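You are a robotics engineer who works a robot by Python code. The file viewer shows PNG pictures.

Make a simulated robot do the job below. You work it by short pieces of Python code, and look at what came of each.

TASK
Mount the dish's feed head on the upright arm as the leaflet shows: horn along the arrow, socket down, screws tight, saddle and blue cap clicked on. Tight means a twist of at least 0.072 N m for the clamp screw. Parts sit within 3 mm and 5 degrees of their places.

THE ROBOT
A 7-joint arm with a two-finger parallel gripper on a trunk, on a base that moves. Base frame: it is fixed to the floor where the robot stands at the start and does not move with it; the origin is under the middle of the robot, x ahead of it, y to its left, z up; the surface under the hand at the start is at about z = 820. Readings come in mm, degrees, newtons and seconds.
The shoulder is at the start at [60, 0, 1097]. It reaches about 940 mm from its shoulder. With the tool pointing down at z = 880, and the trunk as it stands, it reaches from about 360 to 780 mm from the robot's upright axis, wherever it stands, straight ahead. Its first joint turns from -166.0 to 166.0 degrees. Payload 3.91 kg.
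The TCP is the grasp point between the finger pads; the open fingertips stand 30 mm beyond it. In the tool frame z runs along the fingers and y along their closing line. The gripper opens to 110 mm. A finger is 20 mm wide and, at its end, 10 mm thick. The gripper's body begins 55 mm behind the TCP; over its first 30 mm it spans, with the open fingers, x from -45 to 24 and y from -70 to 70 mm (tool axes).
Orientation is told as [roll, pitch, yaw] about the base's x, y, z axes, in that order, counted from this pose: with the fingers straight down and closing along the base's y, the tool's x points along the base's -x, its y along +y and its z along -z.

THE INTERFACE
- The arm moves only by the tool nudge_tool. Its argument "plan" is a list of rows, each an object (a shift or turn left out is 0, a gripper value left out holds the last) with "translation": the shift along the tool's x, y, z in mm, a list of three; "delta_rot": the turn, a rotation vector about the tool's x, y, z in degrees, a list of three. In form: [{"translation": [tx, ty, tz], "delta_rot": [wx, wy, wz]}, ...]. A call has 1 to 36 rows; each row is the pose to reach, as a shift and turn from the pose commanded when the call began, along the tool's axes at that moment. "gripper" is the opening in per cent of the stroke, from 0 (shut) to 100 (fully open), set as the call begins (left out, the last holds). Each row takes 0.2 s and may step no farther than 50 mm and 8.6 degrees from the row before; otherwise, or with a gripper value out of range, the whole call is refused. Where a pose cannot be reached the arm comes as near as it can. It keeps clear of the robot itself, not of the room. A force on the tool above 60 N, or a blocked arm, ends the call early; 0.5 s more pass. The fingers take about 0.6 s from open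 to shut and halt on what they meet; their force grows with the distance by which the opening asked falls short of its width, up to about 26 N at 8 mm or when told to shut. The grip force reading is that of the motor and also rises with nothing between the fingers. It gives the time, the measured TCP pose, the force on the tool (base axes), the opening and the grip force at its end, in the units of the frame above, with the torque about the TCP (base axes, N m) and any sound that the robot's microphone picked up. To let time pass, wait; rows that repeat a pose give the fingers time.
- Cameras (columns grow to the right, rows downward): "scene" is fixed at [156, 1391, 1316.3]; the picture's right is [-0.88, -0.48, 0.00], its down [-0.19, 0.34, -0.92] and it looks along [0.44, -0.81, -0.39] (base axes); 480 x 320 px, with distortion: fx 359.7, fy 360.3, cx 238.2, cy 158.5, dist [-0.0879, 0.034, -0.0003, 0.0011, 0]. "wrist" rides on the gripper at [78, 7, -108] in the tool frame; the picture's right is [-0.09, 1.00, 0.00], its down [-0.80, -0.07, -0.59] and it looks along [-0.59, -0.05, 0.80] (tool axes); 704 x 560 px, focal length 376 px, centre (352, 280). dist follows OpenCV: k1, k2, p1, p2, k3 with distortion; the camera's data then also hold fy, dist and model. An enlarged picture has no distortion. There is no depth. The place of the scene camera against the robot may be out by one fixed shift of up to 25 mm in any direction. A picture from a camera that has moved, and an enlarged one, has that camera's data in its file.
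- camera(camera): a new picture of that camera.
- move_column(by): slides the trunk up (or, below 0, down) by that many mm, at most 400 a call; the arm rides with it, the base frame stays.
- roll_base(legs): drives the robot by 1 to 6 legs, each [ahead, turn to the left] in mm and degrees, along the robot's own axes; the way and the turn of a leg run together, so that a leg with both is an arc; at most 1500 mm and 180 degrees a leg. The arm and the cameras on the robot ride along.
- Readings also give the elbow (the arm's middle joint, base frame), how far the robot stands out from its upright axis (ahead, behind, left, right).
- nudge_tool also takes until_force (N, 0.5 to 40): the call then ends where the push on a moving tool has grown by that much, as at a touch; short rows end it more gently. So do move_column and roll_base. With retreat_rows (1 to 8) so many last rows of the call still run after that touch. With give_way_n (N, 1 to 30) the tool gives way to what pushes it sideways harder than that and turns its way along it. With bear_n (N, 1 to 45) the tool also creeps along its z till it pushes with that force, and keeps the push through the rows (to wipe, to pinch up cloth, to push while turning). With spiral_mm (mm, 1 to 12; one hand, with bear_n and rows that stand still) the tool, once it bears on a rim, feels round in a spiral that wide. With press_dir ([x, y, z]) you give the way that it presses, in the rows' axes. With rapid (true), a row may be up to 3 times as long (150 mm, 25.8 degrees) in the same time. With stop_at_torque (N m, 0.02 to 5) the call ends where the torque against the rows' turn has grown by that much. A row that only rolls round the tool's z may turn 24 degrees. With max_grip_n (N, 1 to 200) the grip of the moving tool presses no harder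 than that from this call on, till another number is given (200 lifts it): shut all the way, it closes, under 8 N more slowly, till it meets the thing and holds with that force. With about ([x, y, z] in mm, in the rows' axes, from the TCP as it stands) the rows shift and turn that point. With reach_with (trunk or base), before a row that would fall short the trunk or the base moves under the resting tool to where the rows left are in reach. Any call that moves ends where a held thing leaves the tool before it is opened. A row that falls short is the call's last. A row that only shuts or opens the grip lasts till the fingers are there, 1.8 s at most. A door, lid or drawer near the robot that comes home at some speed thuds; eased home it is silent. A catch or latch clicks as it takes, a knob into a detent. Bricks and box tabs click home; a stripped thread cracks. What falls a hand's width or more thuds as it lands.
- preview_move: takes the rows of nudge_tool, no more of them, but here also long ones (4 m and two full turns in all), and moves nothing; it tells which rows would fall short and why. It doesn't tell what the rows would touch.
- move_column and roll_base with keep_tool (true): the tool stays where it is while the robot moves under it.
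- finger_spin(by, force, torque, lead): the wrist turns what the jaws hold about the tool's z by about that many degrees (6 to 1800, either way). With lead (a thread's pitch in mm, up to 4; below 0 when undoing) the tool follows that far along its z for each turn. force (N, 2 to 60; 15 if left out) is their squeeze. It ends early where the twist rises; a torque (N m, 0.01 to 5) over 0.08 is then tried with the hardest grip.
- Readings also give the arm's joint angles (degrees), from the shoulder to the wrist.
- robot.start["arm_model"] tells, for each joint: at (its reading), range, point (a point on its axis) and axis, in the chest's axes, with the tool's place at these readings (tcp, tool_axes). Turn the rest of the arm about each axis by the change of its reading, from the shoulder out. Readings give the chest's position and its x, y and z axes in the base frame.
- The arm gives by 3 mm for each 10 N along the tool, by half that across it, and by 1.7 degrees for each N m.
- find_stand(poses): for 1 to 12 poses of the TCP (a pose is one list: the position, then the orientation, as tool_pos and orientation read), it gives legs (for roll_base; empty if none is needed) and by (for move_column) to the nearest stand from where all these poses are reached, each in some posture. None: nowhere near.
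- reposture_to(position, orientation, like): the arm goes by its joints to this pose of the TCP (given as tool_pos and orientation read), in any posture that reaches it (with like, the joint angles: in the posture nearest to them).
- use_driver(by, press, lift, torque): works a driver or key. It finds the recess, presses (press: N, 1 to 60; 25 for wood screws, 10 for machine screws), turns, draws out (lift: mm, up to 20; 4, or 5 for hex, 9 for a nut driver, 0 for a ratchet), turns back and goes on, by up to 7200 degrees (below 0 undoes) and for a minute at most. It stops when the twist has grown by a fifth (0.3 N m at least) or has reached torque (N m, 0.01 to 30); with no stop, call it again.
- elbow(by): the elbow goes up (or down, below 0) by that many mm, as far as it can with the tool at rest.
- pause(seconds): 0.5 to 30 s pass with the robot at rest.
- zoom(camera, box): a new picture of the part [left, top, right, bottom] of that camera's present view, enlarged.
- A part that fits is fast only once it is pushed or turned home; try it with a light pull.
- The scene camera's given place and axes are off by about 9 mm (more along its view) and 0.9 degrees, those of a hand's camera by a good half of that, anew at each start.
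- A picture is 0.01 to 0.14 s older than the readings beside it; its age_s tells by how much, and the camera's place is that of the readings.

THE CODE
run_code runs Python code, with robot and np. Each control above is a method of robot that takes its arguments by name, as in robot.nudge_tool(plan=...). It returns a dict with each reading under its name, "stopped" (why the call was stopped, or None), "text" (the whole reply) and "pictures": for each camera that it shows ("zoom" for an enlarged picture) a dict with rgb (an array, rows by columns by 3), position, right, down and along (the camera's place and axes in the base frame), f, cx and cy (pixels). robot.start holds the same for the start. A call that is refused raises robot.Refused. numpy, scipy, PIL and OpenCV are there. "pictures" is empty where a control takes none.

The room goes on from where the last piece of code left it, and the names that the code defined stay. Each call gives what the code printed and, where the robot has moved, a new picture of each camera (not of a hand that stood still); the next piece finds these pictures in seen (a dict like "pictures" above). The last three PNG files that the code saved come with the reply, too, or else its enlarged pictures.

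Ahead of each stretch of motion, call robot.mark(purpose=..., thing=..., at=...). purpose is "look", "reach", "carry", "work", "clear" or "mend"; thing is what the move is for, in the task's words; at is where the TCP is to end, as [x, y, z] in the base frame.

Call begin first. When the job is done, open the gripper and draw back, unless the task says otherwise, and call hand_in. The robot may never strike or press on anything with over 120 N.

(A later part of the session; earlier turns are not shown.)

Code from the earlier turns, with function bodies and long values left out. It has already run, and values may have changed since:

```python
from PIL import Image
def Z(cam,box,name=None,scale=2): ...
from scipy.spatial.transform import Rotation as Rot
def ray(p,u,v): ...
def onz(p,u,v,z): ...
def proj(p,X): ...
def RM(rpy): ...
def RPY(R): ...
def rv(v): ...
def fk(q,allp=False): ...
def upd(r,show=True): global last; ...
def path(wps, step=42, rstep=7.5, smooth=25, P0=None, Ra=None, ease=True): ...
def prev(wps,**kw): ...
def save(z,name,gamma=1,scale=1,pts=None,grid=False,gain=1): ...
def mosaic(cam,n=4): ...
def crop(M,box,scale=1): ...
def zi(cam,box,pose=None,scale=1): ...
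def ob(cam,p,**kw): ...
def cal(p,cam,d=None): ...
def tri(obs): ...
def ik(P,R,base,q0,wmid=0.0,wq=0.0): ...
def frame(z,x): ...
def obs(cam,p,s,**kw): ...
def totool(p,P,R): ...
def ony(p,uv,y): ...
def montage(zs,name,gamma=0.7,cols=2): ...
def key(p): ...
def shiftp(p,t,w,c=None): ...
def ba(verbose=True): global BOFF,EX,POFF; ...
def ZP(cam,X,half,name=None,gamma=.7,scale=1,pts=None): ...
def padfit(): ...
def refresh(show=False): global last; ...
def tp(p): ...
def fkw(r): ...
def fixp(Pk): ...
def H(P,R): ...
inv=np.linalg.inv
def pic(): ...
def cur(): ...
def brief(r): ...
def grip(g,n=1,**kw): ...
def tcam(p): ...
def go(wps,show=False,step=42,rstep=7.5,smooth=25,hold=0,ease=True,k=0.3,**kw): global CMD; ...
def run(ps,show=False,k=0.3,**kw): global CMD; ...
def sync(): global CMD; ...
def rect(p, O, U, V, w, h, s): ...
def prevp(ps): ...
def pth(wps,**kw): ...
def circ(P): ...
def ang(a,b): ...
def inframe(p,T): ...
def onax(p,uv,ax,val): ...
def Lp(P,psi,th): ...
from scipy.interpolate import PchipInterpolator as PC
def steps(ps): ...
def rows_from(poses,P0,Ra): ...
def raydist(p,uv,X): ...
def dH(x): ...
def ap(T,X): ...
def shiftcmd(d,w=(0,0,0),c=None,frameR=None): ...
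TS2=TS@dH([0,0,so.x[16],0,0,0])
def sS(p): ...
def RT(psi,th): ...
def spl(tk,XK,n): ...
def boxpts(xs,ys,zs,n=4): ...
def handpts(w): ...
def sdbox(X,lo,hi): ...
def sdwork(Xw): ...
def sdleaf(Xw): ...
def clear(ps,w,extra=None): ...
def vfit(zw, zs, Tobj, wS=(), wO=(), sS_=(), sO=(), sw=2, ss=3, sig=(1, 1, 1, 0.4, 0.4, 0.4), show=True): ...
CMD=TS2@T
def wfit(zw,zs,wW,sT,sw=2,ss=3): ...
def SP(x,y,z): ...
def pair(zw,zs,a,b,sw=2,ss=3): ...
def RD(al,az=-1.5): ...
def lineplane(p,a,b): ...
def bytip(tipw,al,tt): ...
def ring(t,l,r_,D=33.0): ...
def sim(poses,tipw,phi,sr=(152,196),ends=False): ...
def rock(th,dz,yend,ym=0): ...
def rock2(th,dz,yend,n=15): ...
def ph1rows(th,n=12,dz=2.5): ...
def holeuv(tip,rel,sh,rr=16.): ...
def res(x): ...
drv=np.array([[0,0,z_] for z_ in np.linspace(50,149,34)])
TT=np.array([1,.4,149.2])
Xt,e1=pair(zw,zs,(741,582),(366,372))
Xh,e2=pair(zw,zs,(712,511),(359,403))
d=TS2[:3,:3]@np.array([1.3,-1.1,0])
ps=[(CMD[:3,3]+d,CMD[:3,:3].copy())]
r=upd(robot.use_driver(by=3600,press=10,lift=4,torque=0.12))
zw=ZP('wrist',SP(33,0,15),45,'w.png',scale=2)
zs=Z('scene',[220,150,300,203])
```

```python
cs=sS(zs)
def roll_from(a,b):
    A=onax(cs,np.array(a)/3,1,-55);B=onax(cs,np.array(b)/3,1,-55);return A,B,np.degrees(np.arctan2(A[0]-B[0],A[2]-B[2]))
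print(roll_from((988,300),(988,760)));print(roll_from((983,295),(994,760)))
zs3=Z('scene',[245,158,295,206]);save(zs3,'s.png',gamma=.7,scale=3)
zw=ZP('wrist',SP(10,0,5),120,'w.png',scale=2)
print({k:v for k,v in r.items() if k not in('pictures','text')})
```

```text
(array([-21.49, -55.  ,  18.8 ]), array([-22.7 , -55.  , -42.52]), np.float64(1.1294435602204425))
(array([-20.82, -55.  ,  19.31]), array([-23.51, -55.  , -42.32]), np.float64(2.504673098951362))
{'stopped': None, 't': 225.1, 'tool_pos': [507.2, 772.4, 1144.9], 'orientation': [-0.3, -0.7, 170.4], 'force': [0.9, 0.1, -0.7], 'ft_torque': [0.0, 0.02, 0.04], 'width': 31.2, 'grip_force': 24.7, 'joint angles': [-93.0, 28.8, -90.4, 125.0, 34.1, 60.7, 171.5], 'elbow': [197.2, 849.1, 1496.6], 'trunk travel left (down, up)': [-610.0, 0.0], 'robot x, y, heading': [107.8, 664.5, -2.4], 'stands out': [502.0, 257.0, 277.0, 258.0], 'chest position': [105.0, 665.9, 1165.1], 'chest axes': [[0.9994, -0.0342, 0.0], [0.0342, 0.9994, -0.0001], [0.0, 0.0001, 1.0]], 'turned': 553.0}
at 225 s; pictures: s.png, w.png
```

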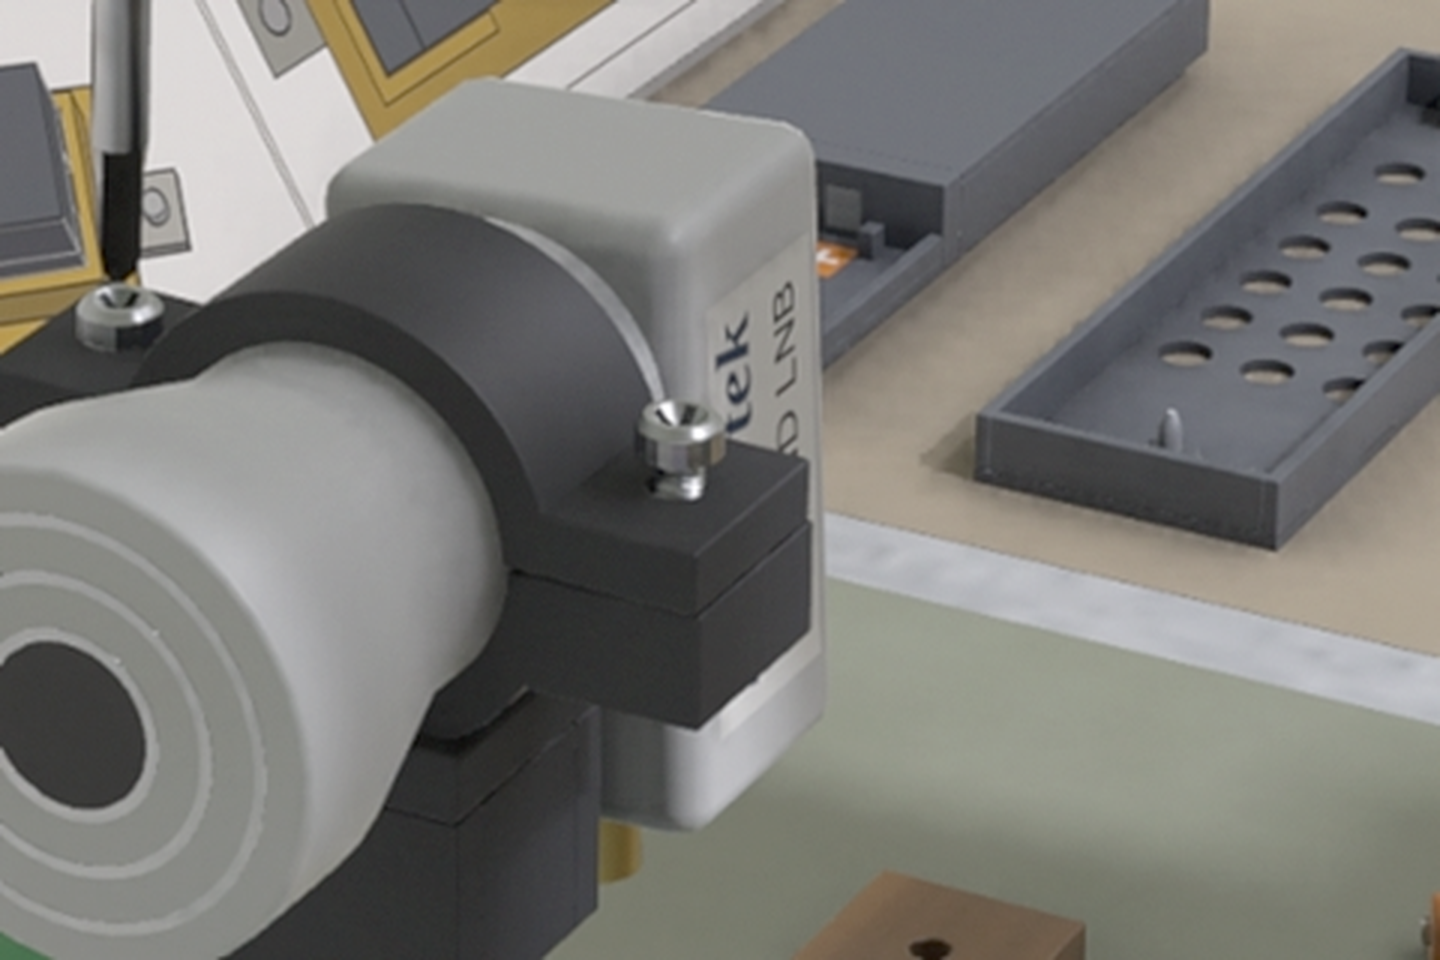

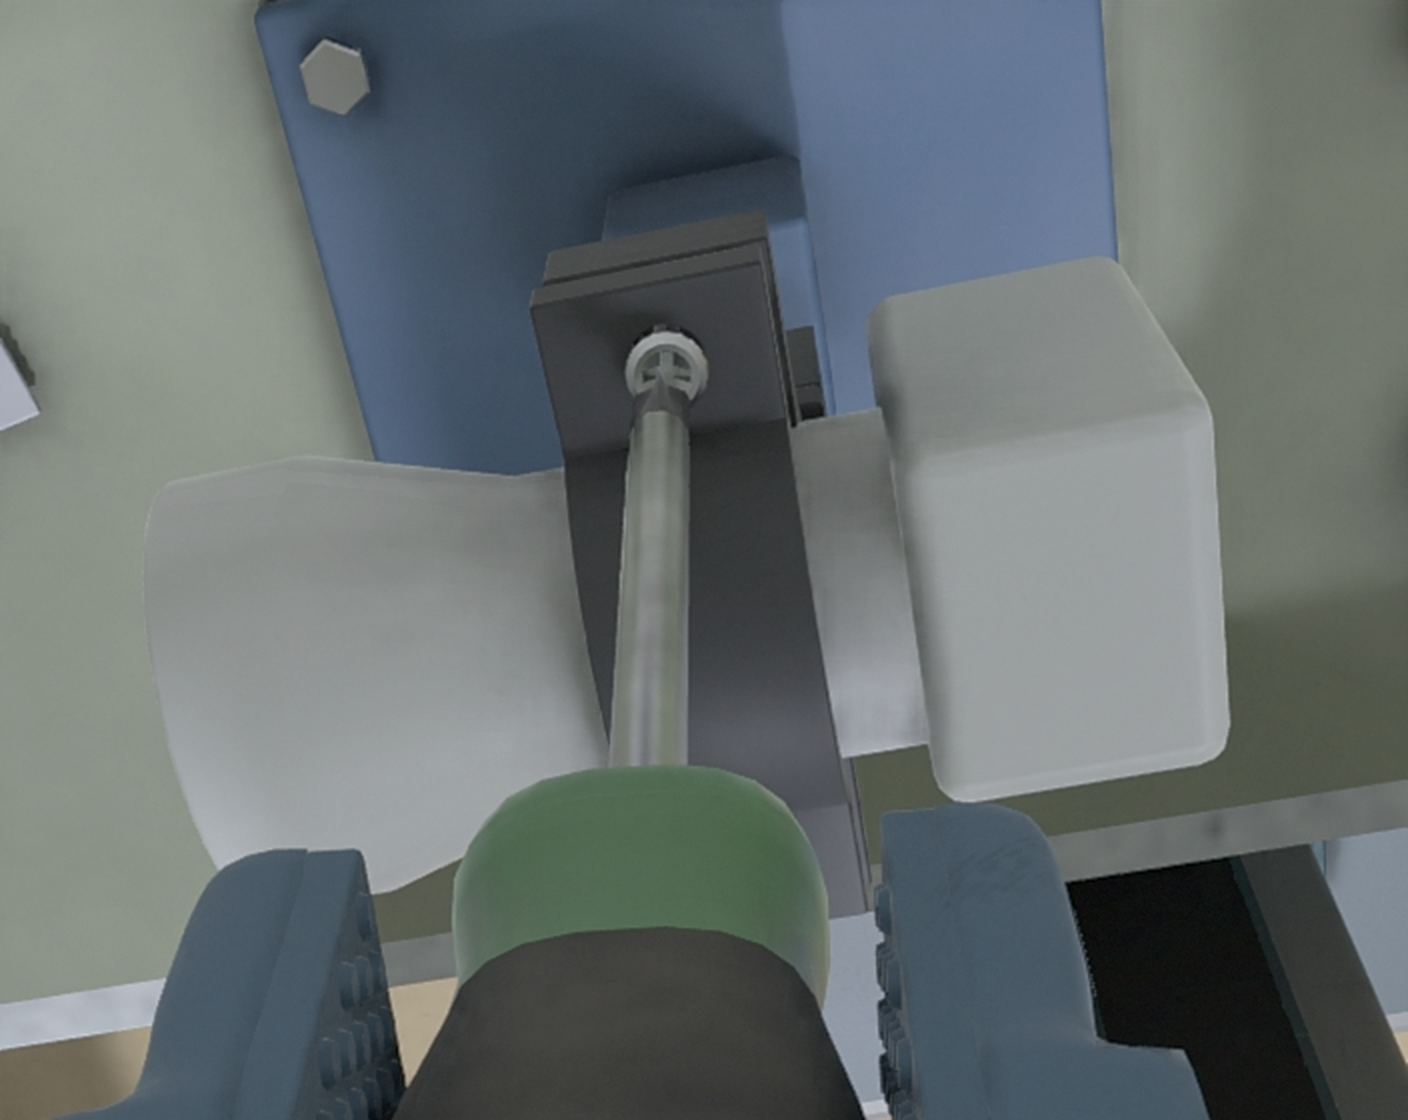

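```python
from scipy.ndimage import map_coordinates,gaussian_filter
def edge(z,a,b,sc,n=14,w=2.5):
    im=gaussian_filter(z['rgb'].astype(float),(.6,.6,0));a=(np.array(a,float)+.5)/sc-.5;b=(np.array(b,float)+.5)/sc-.5
    d=(b-a)/np.linalg.norm(b-a);nn=np.array([-d[1],d[0]]);ts=np.linspace(-w,w,51);out=[]
    for t in np.linspace(0,1,n):
        c=a+(b-a)*t;pr=0
        for e in(-1,0,1):
            q=c+e*d+ts[:,None]*nn;pr=pr+np.array([map_coordinates(im[...,k],[q[:,1],q[:,0]],order=3) for k in range(3)])
        g=np.linalg.norm(np.gradient(pr,axis=1),axis=0);i=g.argmax();m=(g>.6*g[i])&(abs(ts-ts[i])<1.5);out.append(c+nn*np.sum(ts[m]*g[m])/g[m].sum()+.5)
    return np.array(out)
def slope(z,pts,y):
    c=sS(z);X=np.array([onax(c,p,1,y) for p in pts]);k=np.polyfit(X[:,2],X[:,0],1);return np.degrees(np.arctan(k[0])),k[1],np.std(X[:,0]-np.polyval(k,X[:,2]))
eb=np.vstack([edge(zs3,(814,170),(817,240),3,6),edge(zs3,(818,290),(820,355),3,6),edge(zs3,(826,590),(827,690),3,8)])
print('box',slope(zs3,eb,-55))
zp=Z('scene',[225,185,285,250]);save(zp,'s.png',gamma=.7,scale=3)
```

```text
box (np.float64(1.9010273590929434), np.float64(-21.92387786844412), np.float64(0.22866733625171398))
at 225 s; pictures: s.png
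```

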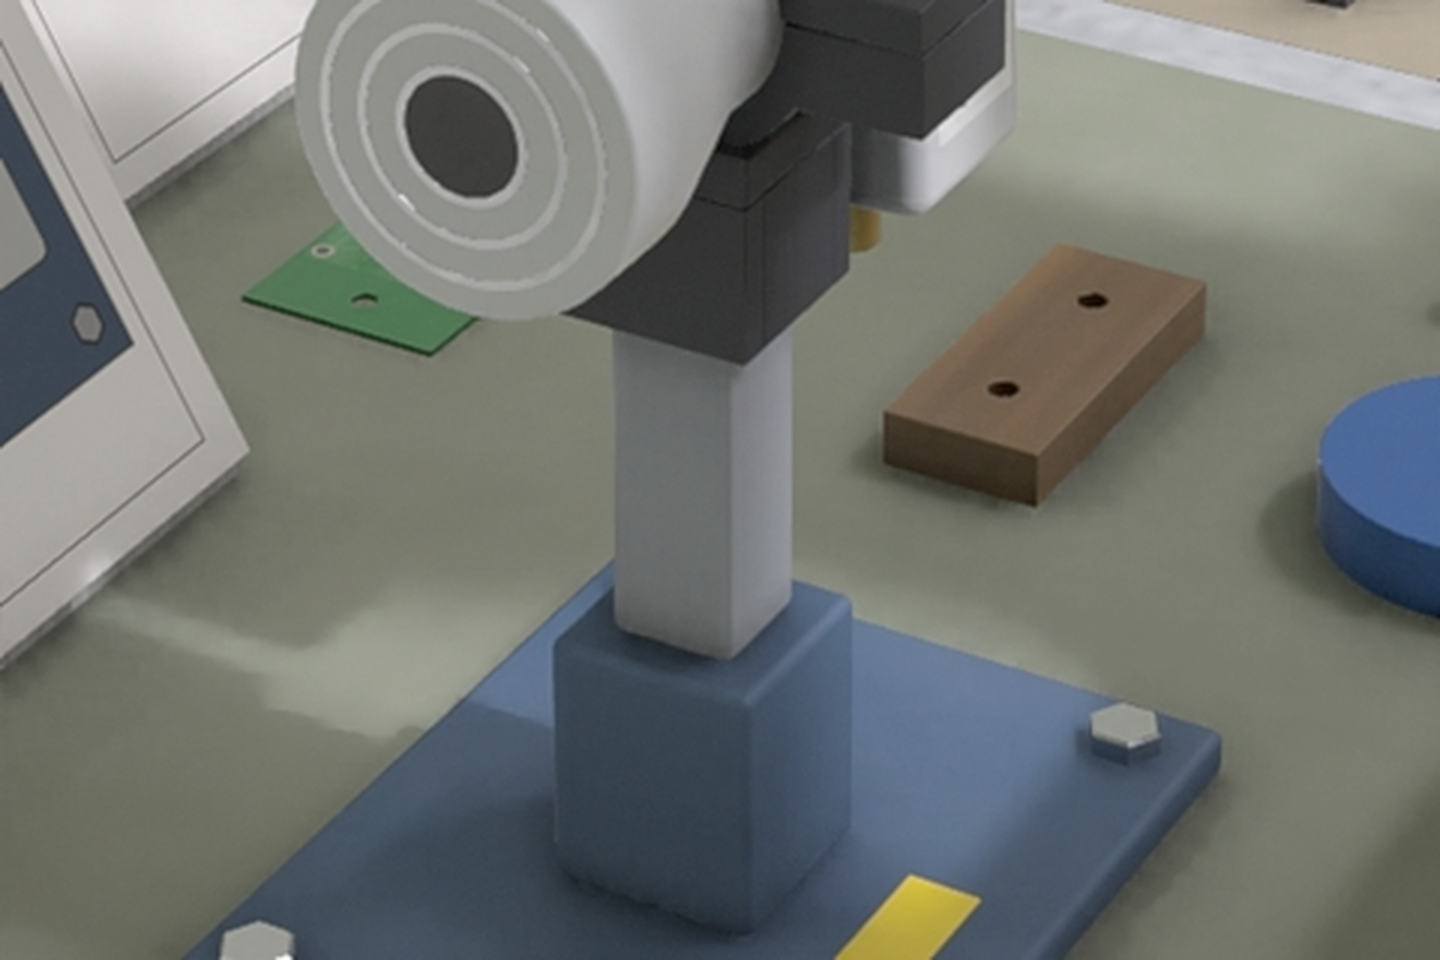

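```python
print('post R',slope(zp,edge(zp,(792,335),(792,570),3),-12));print('post L',slope(zp,edge(zp,(613,345),(616,555),3),12))
print('sleeve+block R',slope(zp,np.vstack([edge(zp,(849,255),(849,265),3,3),edge(zp,(852,630),(851,800),3)]),-18))
print(np.round(eb*3,1))
# box top rear edge: slope along x
et=edge(zs3,(510,81),(775,119),3,14);c=sS(zs3);X=np.array([onax(c,p,1,-56) for p in et]);k=np.polyfit(X[:,0],X[:,2],1);print('top edge roll',-np.degrees(k[0]),k[1],np.std(X[:,2]-np.polyval(k,X[:,0])))
# box top-left edge: slope along y (pitch)
et=edge(zs3,(350,163),(455,88),3,10);X=np.array([onax(c,p,0,19) for p in et]);k=np.polyfit(X[:,1],X[:,2],1);print('pitch',np.degrees(k[0]),k[1],np.std(X[:,2]-np.polyval(k,X[:,1])))
print(onax(sS(zs),np.array([314,800])/3,1,64))
```

```text
post R (np.float64(0.6557522188657042), np.float64(-7.531034973087734), np.float64(0.25409462422801193))
post L (np.float64(-0.5085386132991653), np.float64(7.165834465909723), np.float64(0.11780528976933505))
sleeve+block R (np.float64(0.6738633007854111), np.float64(-14.252038236325653), np.float64(0.08124550299810278))
[[815.6 170.5]
 [816.  184.5]
 [816.7 198.5]
 [817.  212.5]
 [817.3 226.5]
 [817.3 240.5]
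 [819.3 290.5]
 [819.5 303.5]
 [819.6 316.5]
 [819.7 329.5]
 [820.3 342.5]
 [820.5 355.5]
 [819.7 590.6]
 [819.8 604.9]
 [820.  619.1]
 [820.4 633.4]
 [820.8 647.7]
 [826.1 661.9]
 [826.6 676.2]
 [826.7 690.5]]
top edge roll 3.118009657967489 22.175055137404616 0.28715061549284826
pitch -0.3750693941851201 22.688507555554466 0.06392186148399283
[-0.04 64.    0.61]
at 225 s; pictures: none, as the robot has not moved
```

```python
olds=[]
for k_,v_ in list(globals().items()):
    if isinstance(v_,dict) and 'rgb' in v_ and 'position' in v_ and abs(v_['position'][1]-1391)<30 and abs(v_['position'][2]-1316)<30:
        try:
            u,v=proj(sS(v_),np.array([-22,-55,-10.]))
            if 0<u<480 and 0<v<320 and v_['f']>900: olds.append(k_);print(k_,round(v_['f']),round(u),round(v))
        except Exception as e: pass
import glob,os
print(sorted((os.path.getmtime(f),f) for f in glob.glob('*.png')))
```

```text
ZS1 948 386 289
S8 1637 319 176
S9 1910 319 99
S10 1910 319 99
S13 1432 319 194
S13b 1913 346 217
s13 1913 385 243
S14 1910 346 110
S15 1910 346 110
S16 1910 346 110
S17 1910 346 110
S20 1913 346 206
S21 1913 346 206
S22 1911 346 153
S23 1911 346 153
S24 1901 212 20
S25 1901 212 20
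S26 1901 212 20
S27 1911 346 153
S28 2152 389 173
S29 2152 389 173
S30 2152 389 173
S31 1901 212 20
S31b 2152 389 173
S32 1901 212 20
S34 2152 329 173
S35 2152 329 173
S36 2152 329 173
S37 2152 329 173
S38 2152 329 173
S39 2152 329 173
S40 2152 329 173
zs 2152 329 173
zs3 2395 273 138
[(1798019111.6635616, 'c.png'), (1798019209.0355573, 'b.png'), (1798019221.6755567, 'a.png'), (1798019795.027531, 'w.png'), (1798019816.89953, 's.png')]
at 225 s; pictures: none, as the robot has not moved
```

```python
def warp(z,ref,box,sc=6):
    us,vs=np.meshgrid(np.arange(box[0],box[2],1/sc),np.arange(box[1],box[3],1/sc))
    D=((us-ref['cx'])/ref['f'])[...,None]*ref['right']+((vs-ref['cy'])/ref['f'])[...,None]*ref['down']+ref['along']
    u=z['cx']+z['f']*(D@z['right'])/(D@z['along']);v=z['cy']+z['f']*(D@z['down'])/(D@z['along'])
    return np.dstack([map_coordinates(z['rgb'][...,k].astype(float),[v-.5,u-.5],order=3) for k in range(3)])
names=['S17','S20','S22','S27','S28','S30','S34','S40','zs']
ims=[warp(globals()[n_],zs,[255,225,340,320],4) for n_ in names]
im=np.vstack([np.hstack(ims[:5]),np.hstack(ims[5:]+[ims[-1]*0])]);im=(255*np.clip(im/255,0,1)**.7).astype(np.uint8)
for j in range(5): im[:,j*340+(329-255)*4]=[255,0,0];im[:,j*340+(271-255)*4]=[255,0,0]
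Image.fromarray(im).save('a.png')
```

```text
at 225 s; pictures: a.png
```

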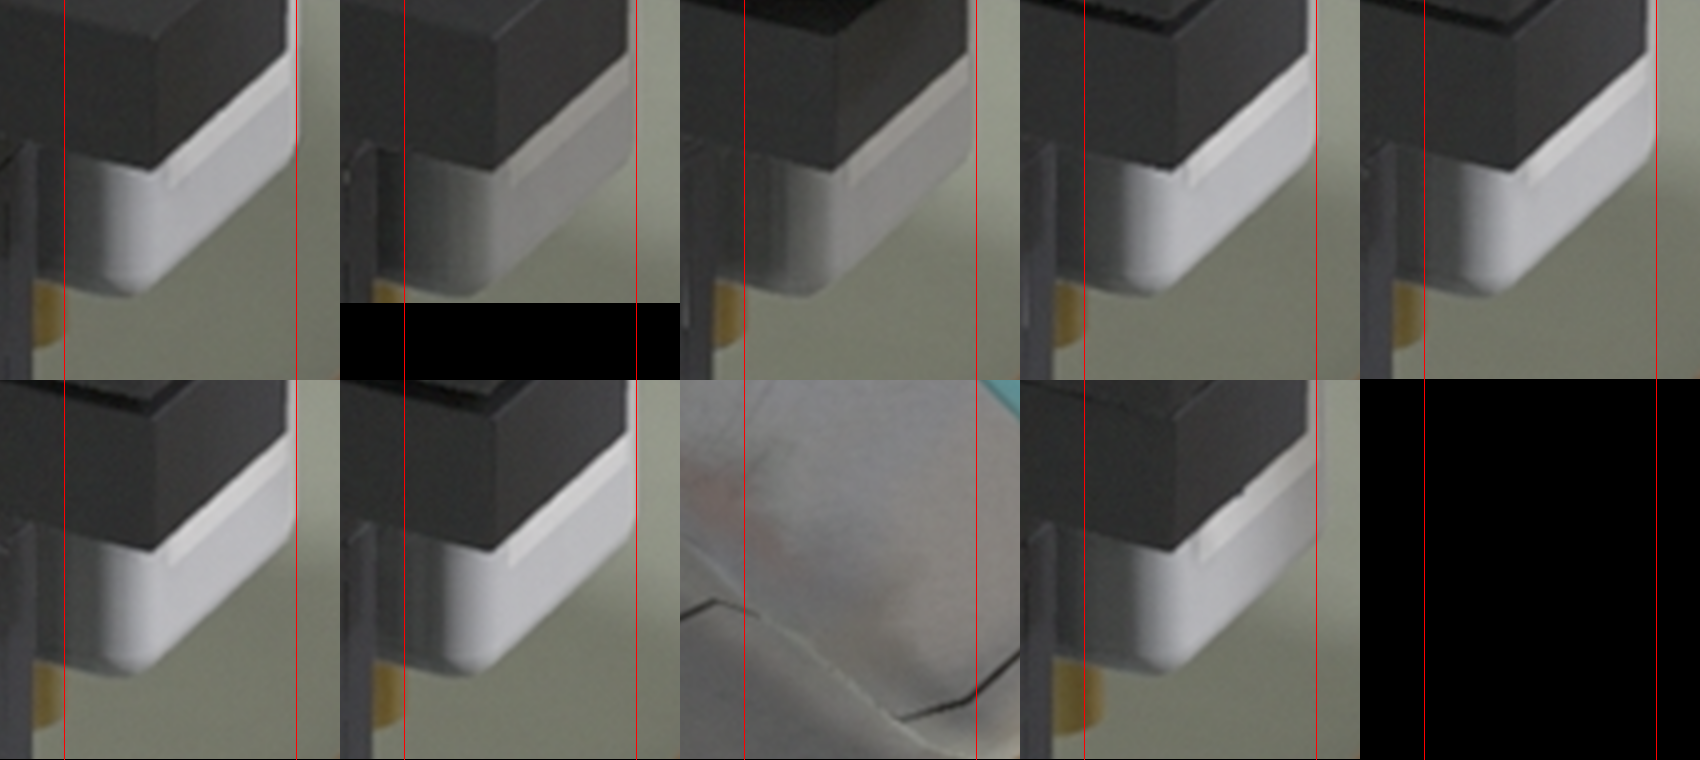

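```python
sync();tip0=ap(CMD,TT);psi0=np.degrees(np.arctan2(CMD[1,0],CMD[0,0]));print(tip0,psi0,ap(inv(TS2),tip0))
def hop(target,psi1,n,mid=None,zc=38):
    tip0=ap(inv(TS2),ap(CMD,TT));psi0=np.degrees(np.arctan2(CMD[1,0],CMD[0,0]));t=np.array(target,float)
    K=np.array([tip0,tip0+[0,0,12],[.8*tip0[0]+.2*t[0],.8*tip0[1]+.2*t[1],zc],[.2*tip0[0]+.8*t[0],.2*tip0[1]+.8*t[1],zc],t+[0,0,8],t])
    f=PC([0,1.5,3.3,6,8,9.5],K);out=[]
    w=np.ones(n);w[[0,-1]]=.5;w=np.cumsum(w)/w.sum()
    for k,u in zip(f(np.linspace(0,9.5,n+1)[1:]),w):
        R_=RT(psi0+(psi1-psi0)*u,90);out.append((ap(TS2,k)-R_@TT,R_))
    return out
ps=hop([-33,0.5,21.5],psi0+276,34);print(steps(ps));clear(ps,33,drv);pr=prevp(ps)
if 'every row is in reach' in pr['text']:
    robot.mark(purpose='carry',thing='screwdriver to the near clamp screw',at=[float(v) for v in ps[-1][0]])
    r=run(ps)
    zw=ZP('wrist',SP(-33,0,19),45,'w.png',scale=2)
    zs=Z('scene',[220,150,300,203]);save(zs,'s.png',gamma=.6,scale=3)
```

```text
[507.36 771.56 993.69] -9.576642762750154 [33.5   0.18 15.03]
(np.float64(4.7333871013930295), np.float64(8.363636363636399))
clearance work/leaflet/table [ 11.46 164.38 176.33] [1 0 0]
34 would fall short: row 33, 34 (row 33: joint 6, 7 at its end (1 is at the shoulder); short by 2.0 mm and 43.0 degrees; another posture of the arm reaches the last pose; with reach_with the robot looks for a place from which the rows are in reach)
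at 225 s; pictures: scene, wrist
```

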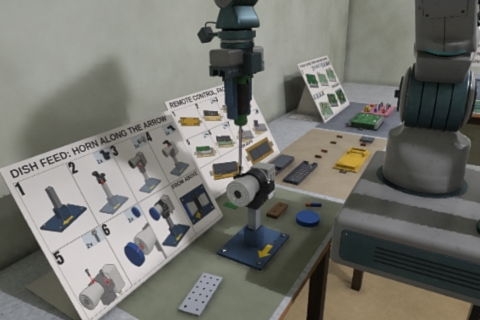

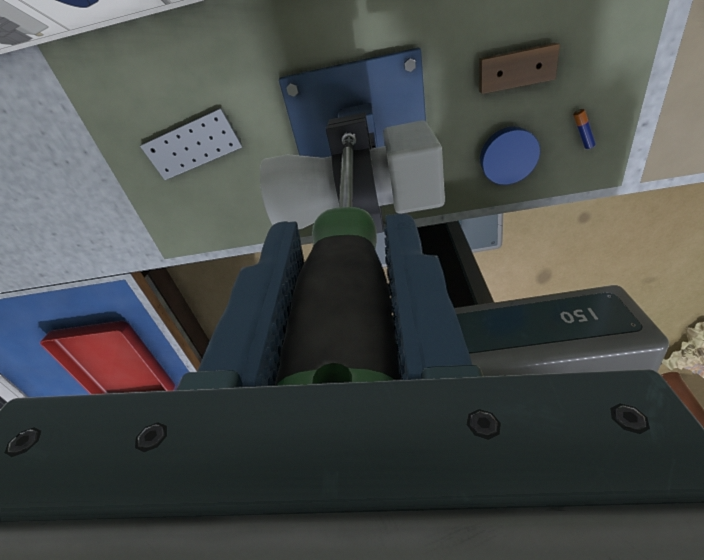

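```python
rows=rows_from(ps,CMD[:3,3].copy(),CMD[:3,:3].copy());print([np.round(r_['delta_rot'],1).tolist() for r_ in rows[18:]])
```

```text
[[-0.8, -0.2, -154.7], [-0.8, -0.2, -163.1], [-0.9, -0.3, -171.5], [-0.9, -0.4, -179.8], [-0.9, -0.5, -188.2], [-0.9, -0.6, -196.5], [-0.9, -0.7, -204.9], [-0.9, -0.8, -213.3], [-0.9, -0.9, -221.6], [-0.9, -1.0, -230.0], [-0.9, -1.2, -238.4], [-0.8, -1.3, -246.7], [-0.8, -1.5, -255.1], [-0.8, -1.7, -263.4], [0.2, 0.6, 88.2], [0.2, 0.6, 84.0]]
at 225 s; pictures: none, as the robot has not moved
```

```python
def rows_from(poses,P0,Ra):
    out=[];pv=np.zeros(3)
    for p,R in poses:
        w=np.degrees(Rot.from_matrix(Ra.T@R).as_rotvec());n=np.linalg.norm(w)
        if n>20:
            w2=w*(1-360/n)
            if np.linalg.norm(w2-pv)<np.linalg.norm(w-pv):w=w2
        pv=w;out.append(dict(translation=[float(x) for x in Ra.T@(p-P0)],delta_rot=[float(x) for x in w]))
    return out
pr=prevp(ps)
if 'every row is in reach' in pr['text']:
    robot.mark(purpose='carry',thing='screwdriver to the near clamp screw',at=[float(v) for v in ps[-1][0]])
    r=run(ps)
    zw=ZP('wrist',SP(-33,0,19),45,'w.png',scale=2)
    zs=Z('scene',[220,150,300,203]);save(zs,'s.png',gamma=.6,scale=3)
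```

```text
34 every row is in reach
t 232.4 pos [ 439.73  778.95 1150.17] ori [11.83 -0.04 -3.5 ] F [-0.3, -0.1, -0.5] T [-0.04, 0.0, 0.03] w 31.2 g 24.9 stop None {}
  q [-136.7, 12.4, -118.6, 134.4, 13.6, 52.4, -79.1] elbow [143.4, 731.3, 1539.2] chest z 1165.7
at 232 s; pictures: scene, wrist, w.png, s.png
```

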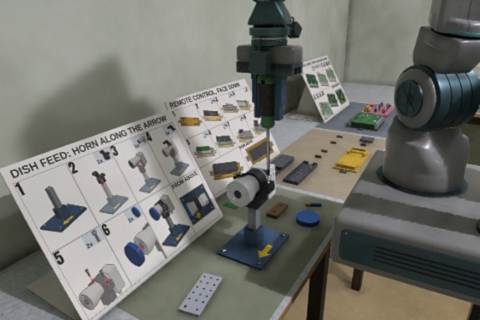

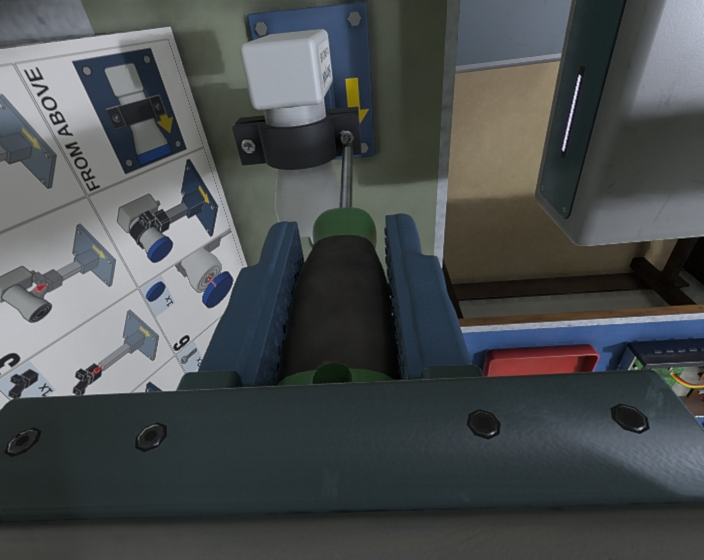

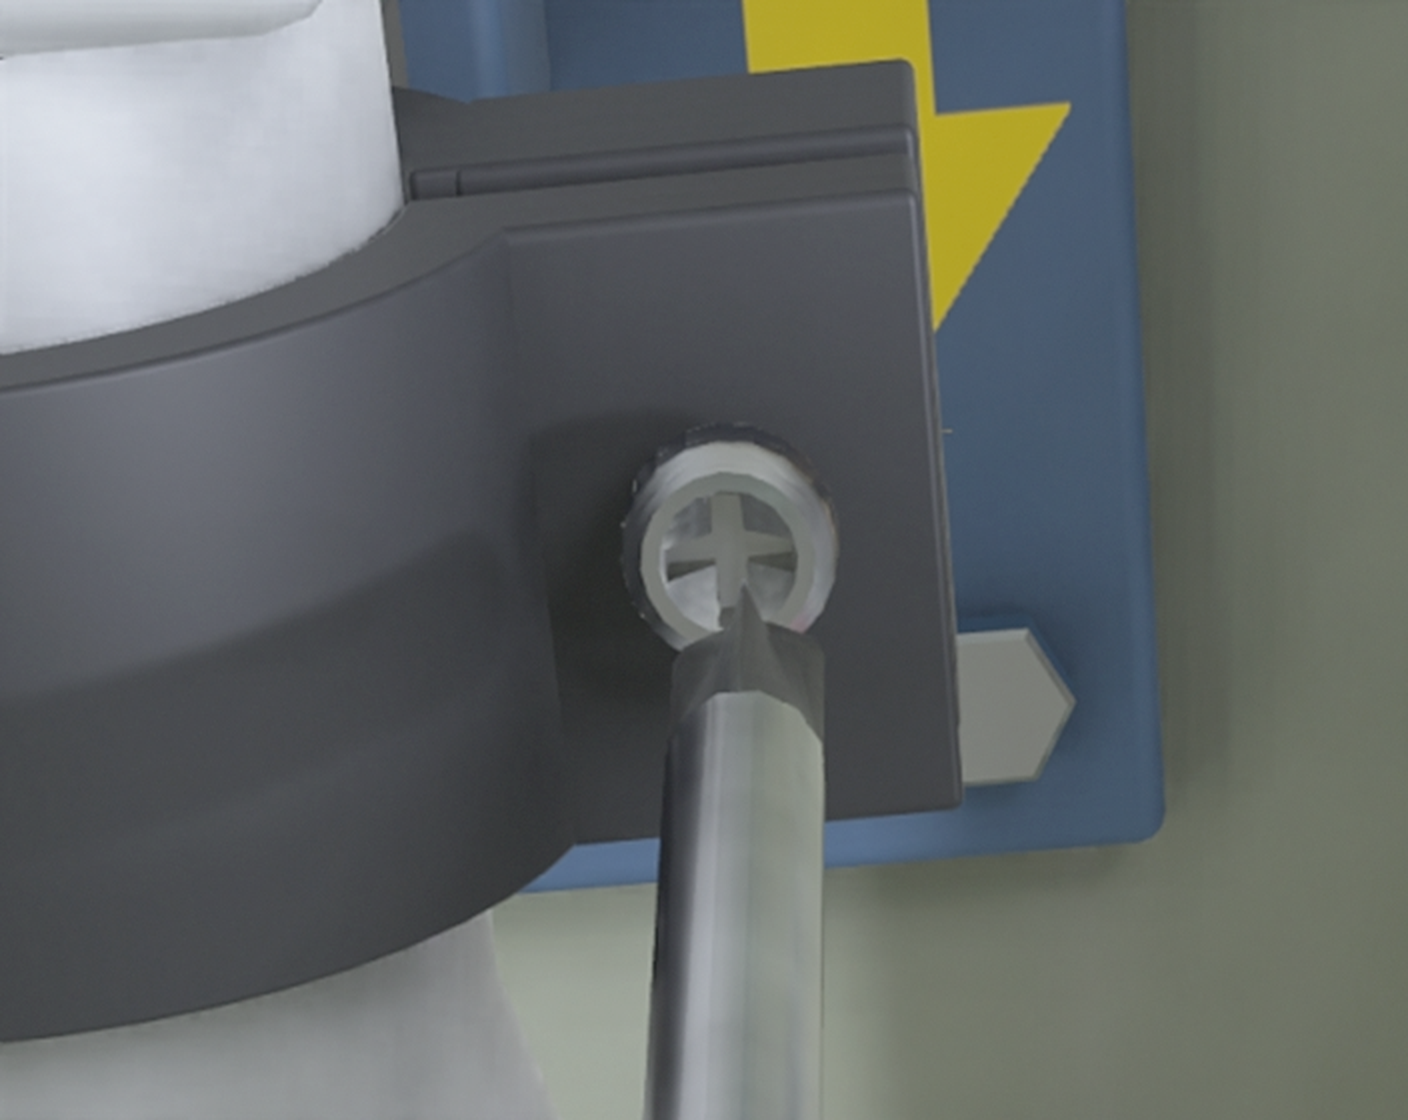

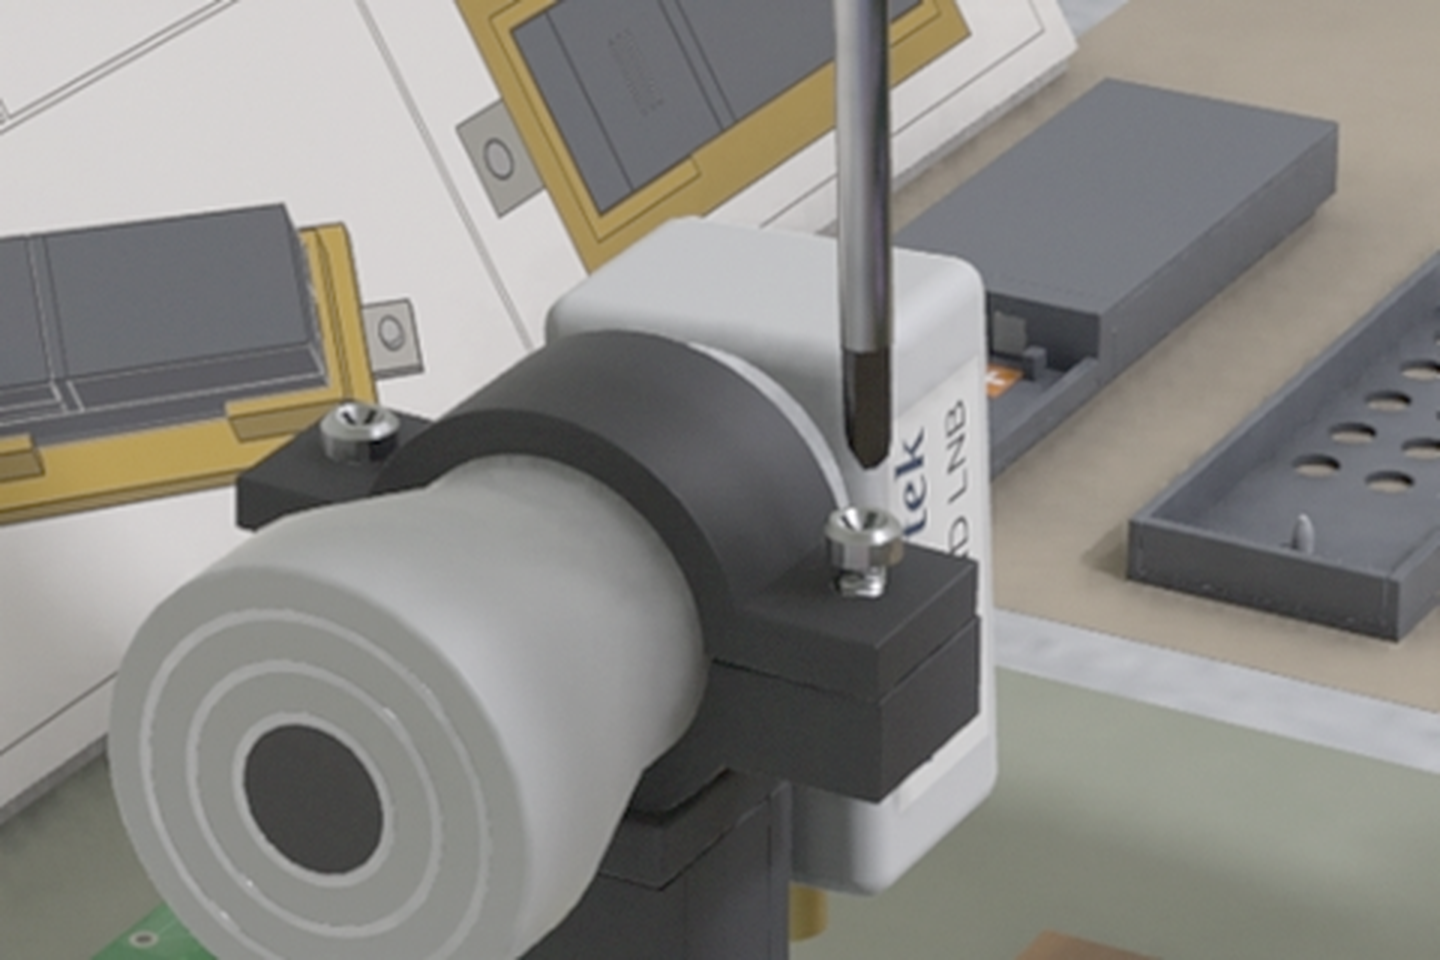

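```python
Xt,e1=pair(zw,zs,(749,642),(869,466));Xh,e2=pair(zw,zs,(729,561),(863,520));print(Xt,e1,Xh,e2,Xt-Xh);SA=zs
```

```text
[-34.83   2.21  23.1 ] [-0.05  0.1   0.03] [-33.82   1.12  15.74] [ 0.03 -0.07 -0.02] [-1.01  1.09  7.36]
at 232 s; pictures: none, as the robot has not moved
```

```python
d=TS2[:3,:3]@np.array([0.9,-1.0,-2]);ps=[(CMD[:3,3]+d,CMD[:3,:3].copy())]
r=run(ps)
za=ZP('wrist',SP(-33,0,19),45,'a.png',scale=1)
robot.mark(purpose='work',thing='near clamp screw: tighten',at=[float(v) for v in cur()[0]-[0,0,10]])
r=upd(robot.use_driver(by=3600,press=10,lift=4,torque=0.12))
zw=ZP('wrist',SP(-33,0,15),45,'w.png',scale=2)
zs=Z('scene',[220,150,300,203]);save(zs,'s.png',gamma=.6,scale=3)
```

```text
t 233.0 pos [ 441.68  777.4  1147.43] ori [11.87 -0.12 -3.57] F [-0.5, -0.3, -0.7] T [0.02, 0.03, 0.02] w 31.2 g 25.0 stop None {}
  q [-136.2, 11.8, -118.1, 134.7, 13.2, 51.8, -78.8] elbow [148.2, 733.4, 1538.2] chest z 1165.7
t: 295.6
tool_pos: [440.8, 777.2, 1143.4]
orientation: [0.0, -0.6, 167.1]
force: [-0.5, 1.1, -0.9]
ft_torque: [0.03, -0.02, -0.03]
width: 31.2
grip_force: 24.8
joint angles: [-91.3, 74.1, -117.8, 134.9, 58.7, 97.6, 141.4]
elbow: [200.7, 1023.4, 1286.1]
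trunk travel left (down, up): [-610.0, 0.0]
robot x, y, heading: [107.8, 664.5, -2.4]
stands out: [435.0, 257.0, 442.0, 258.0]
chest position: [105.1, 666.1, 1165.6]
chest axes: [[0.9994, -0.0343, -0.0001], [0.0343, 0.9994, -0.0003], [0.0001, 0.0003, 1.0]]
turned: 553.0
at 296 s; pictures: scene, wrist, a.png, w.png, s.png
```

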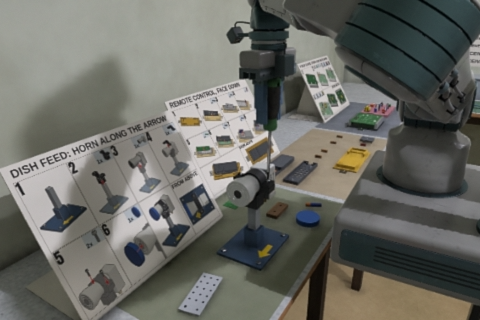

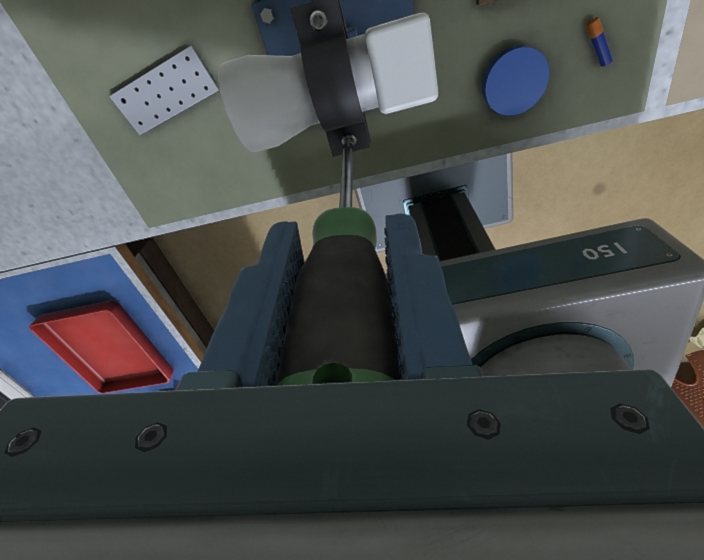

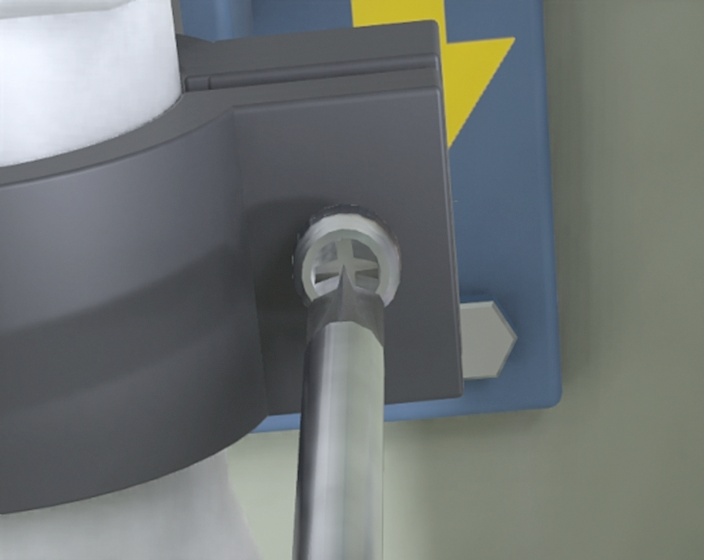

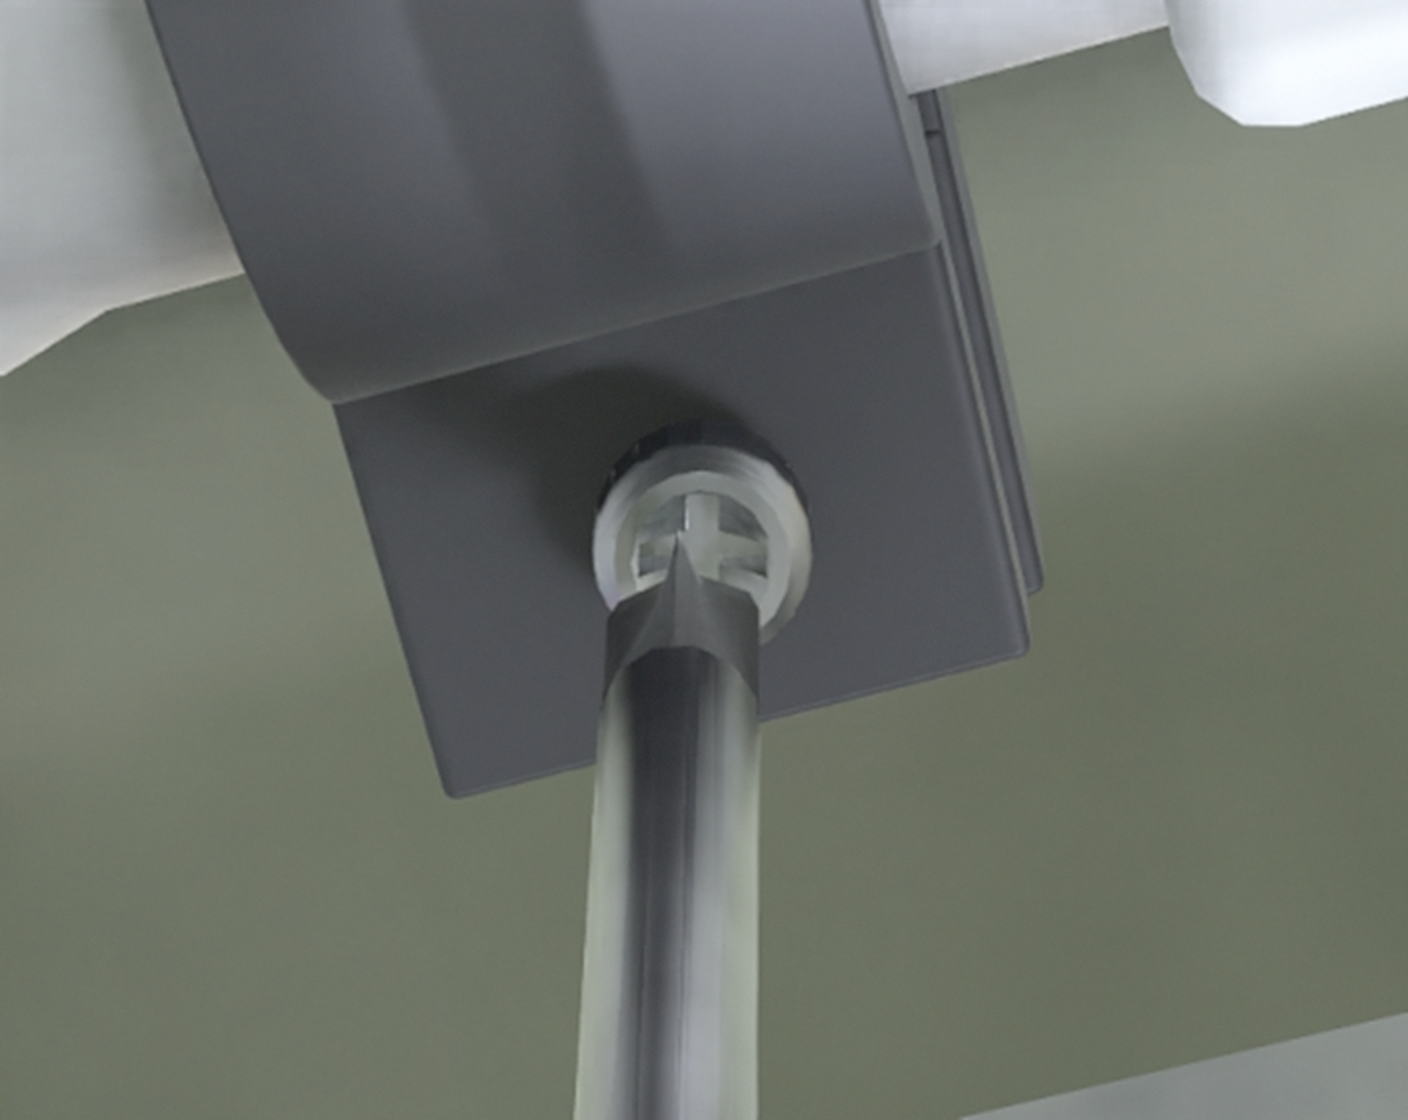

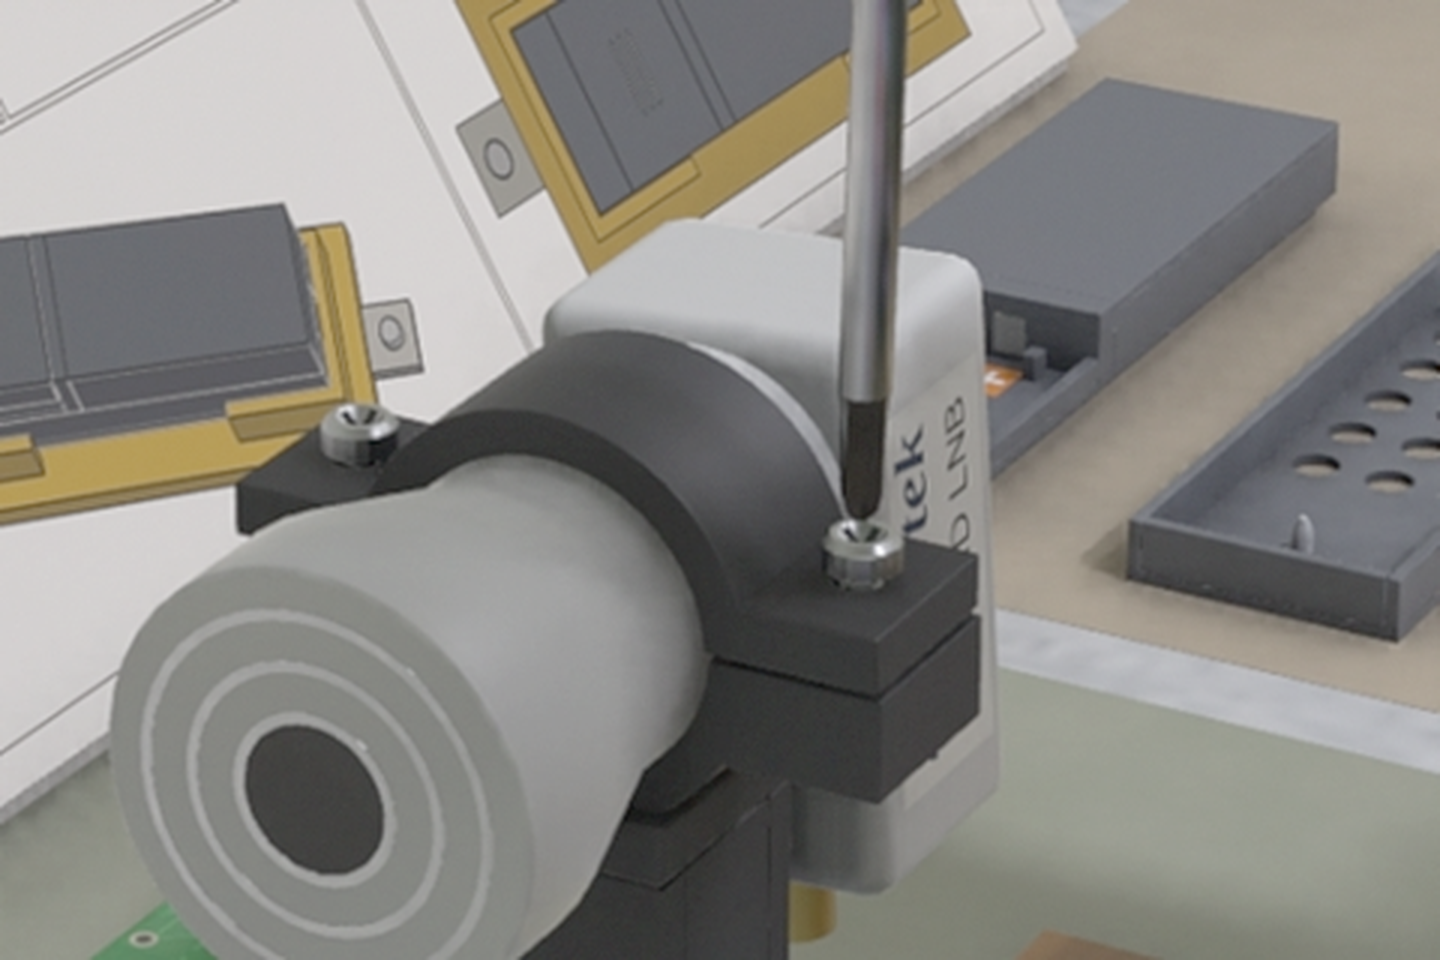

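```python
SB=zs
def headroll(z,show=True):
    c=sS(z);im=gaussian_filter(z['rgb'].astype(float).mean(2),.5);pts=[]
    for v in list(range(98,112,2))+list(range(137,150,2))+list(range(240,254,2)):
        us=np.arange(320,340,.1);pr=map_coordinates(im,[np.full_like(us,v),us],order=3);g=-np.gradient(pr)
        pk=[i for i in range(1,len(g)-1) if g[i]>=g[i-1] and g[i]>g[i+1] and g[i]>.45*g.max()];pts.append((us[pk[-1]]+.5,v+.5))
    return slope(z,np.array(pts),-55)
for n_ in ('S30','S34','SA','SB'):print(n_,headroll(globals()[n_]))
zw2=ZP('wrist',SP(0,-35,20),75,'w.png',scale=2)
```

```text
S30 (np.float64(1.7322160988136122), np.float64(0.2704701024555994), np.float64(1.2341083754348245))
S34 (np.float64(-1.3930464622497707), np.float64(-23.086200367054598), np.float64(1.037955085470021))
SA (np.float64(2.707710193309852), np.float64(-21.88632105429902), np.float64(0.02610986644285415))
SB (np.float64(2.6958178954650203), np.float64(-21.775388589087118), np.float64(0.9124400959659307))
at 296 s; pictures: w.png
```

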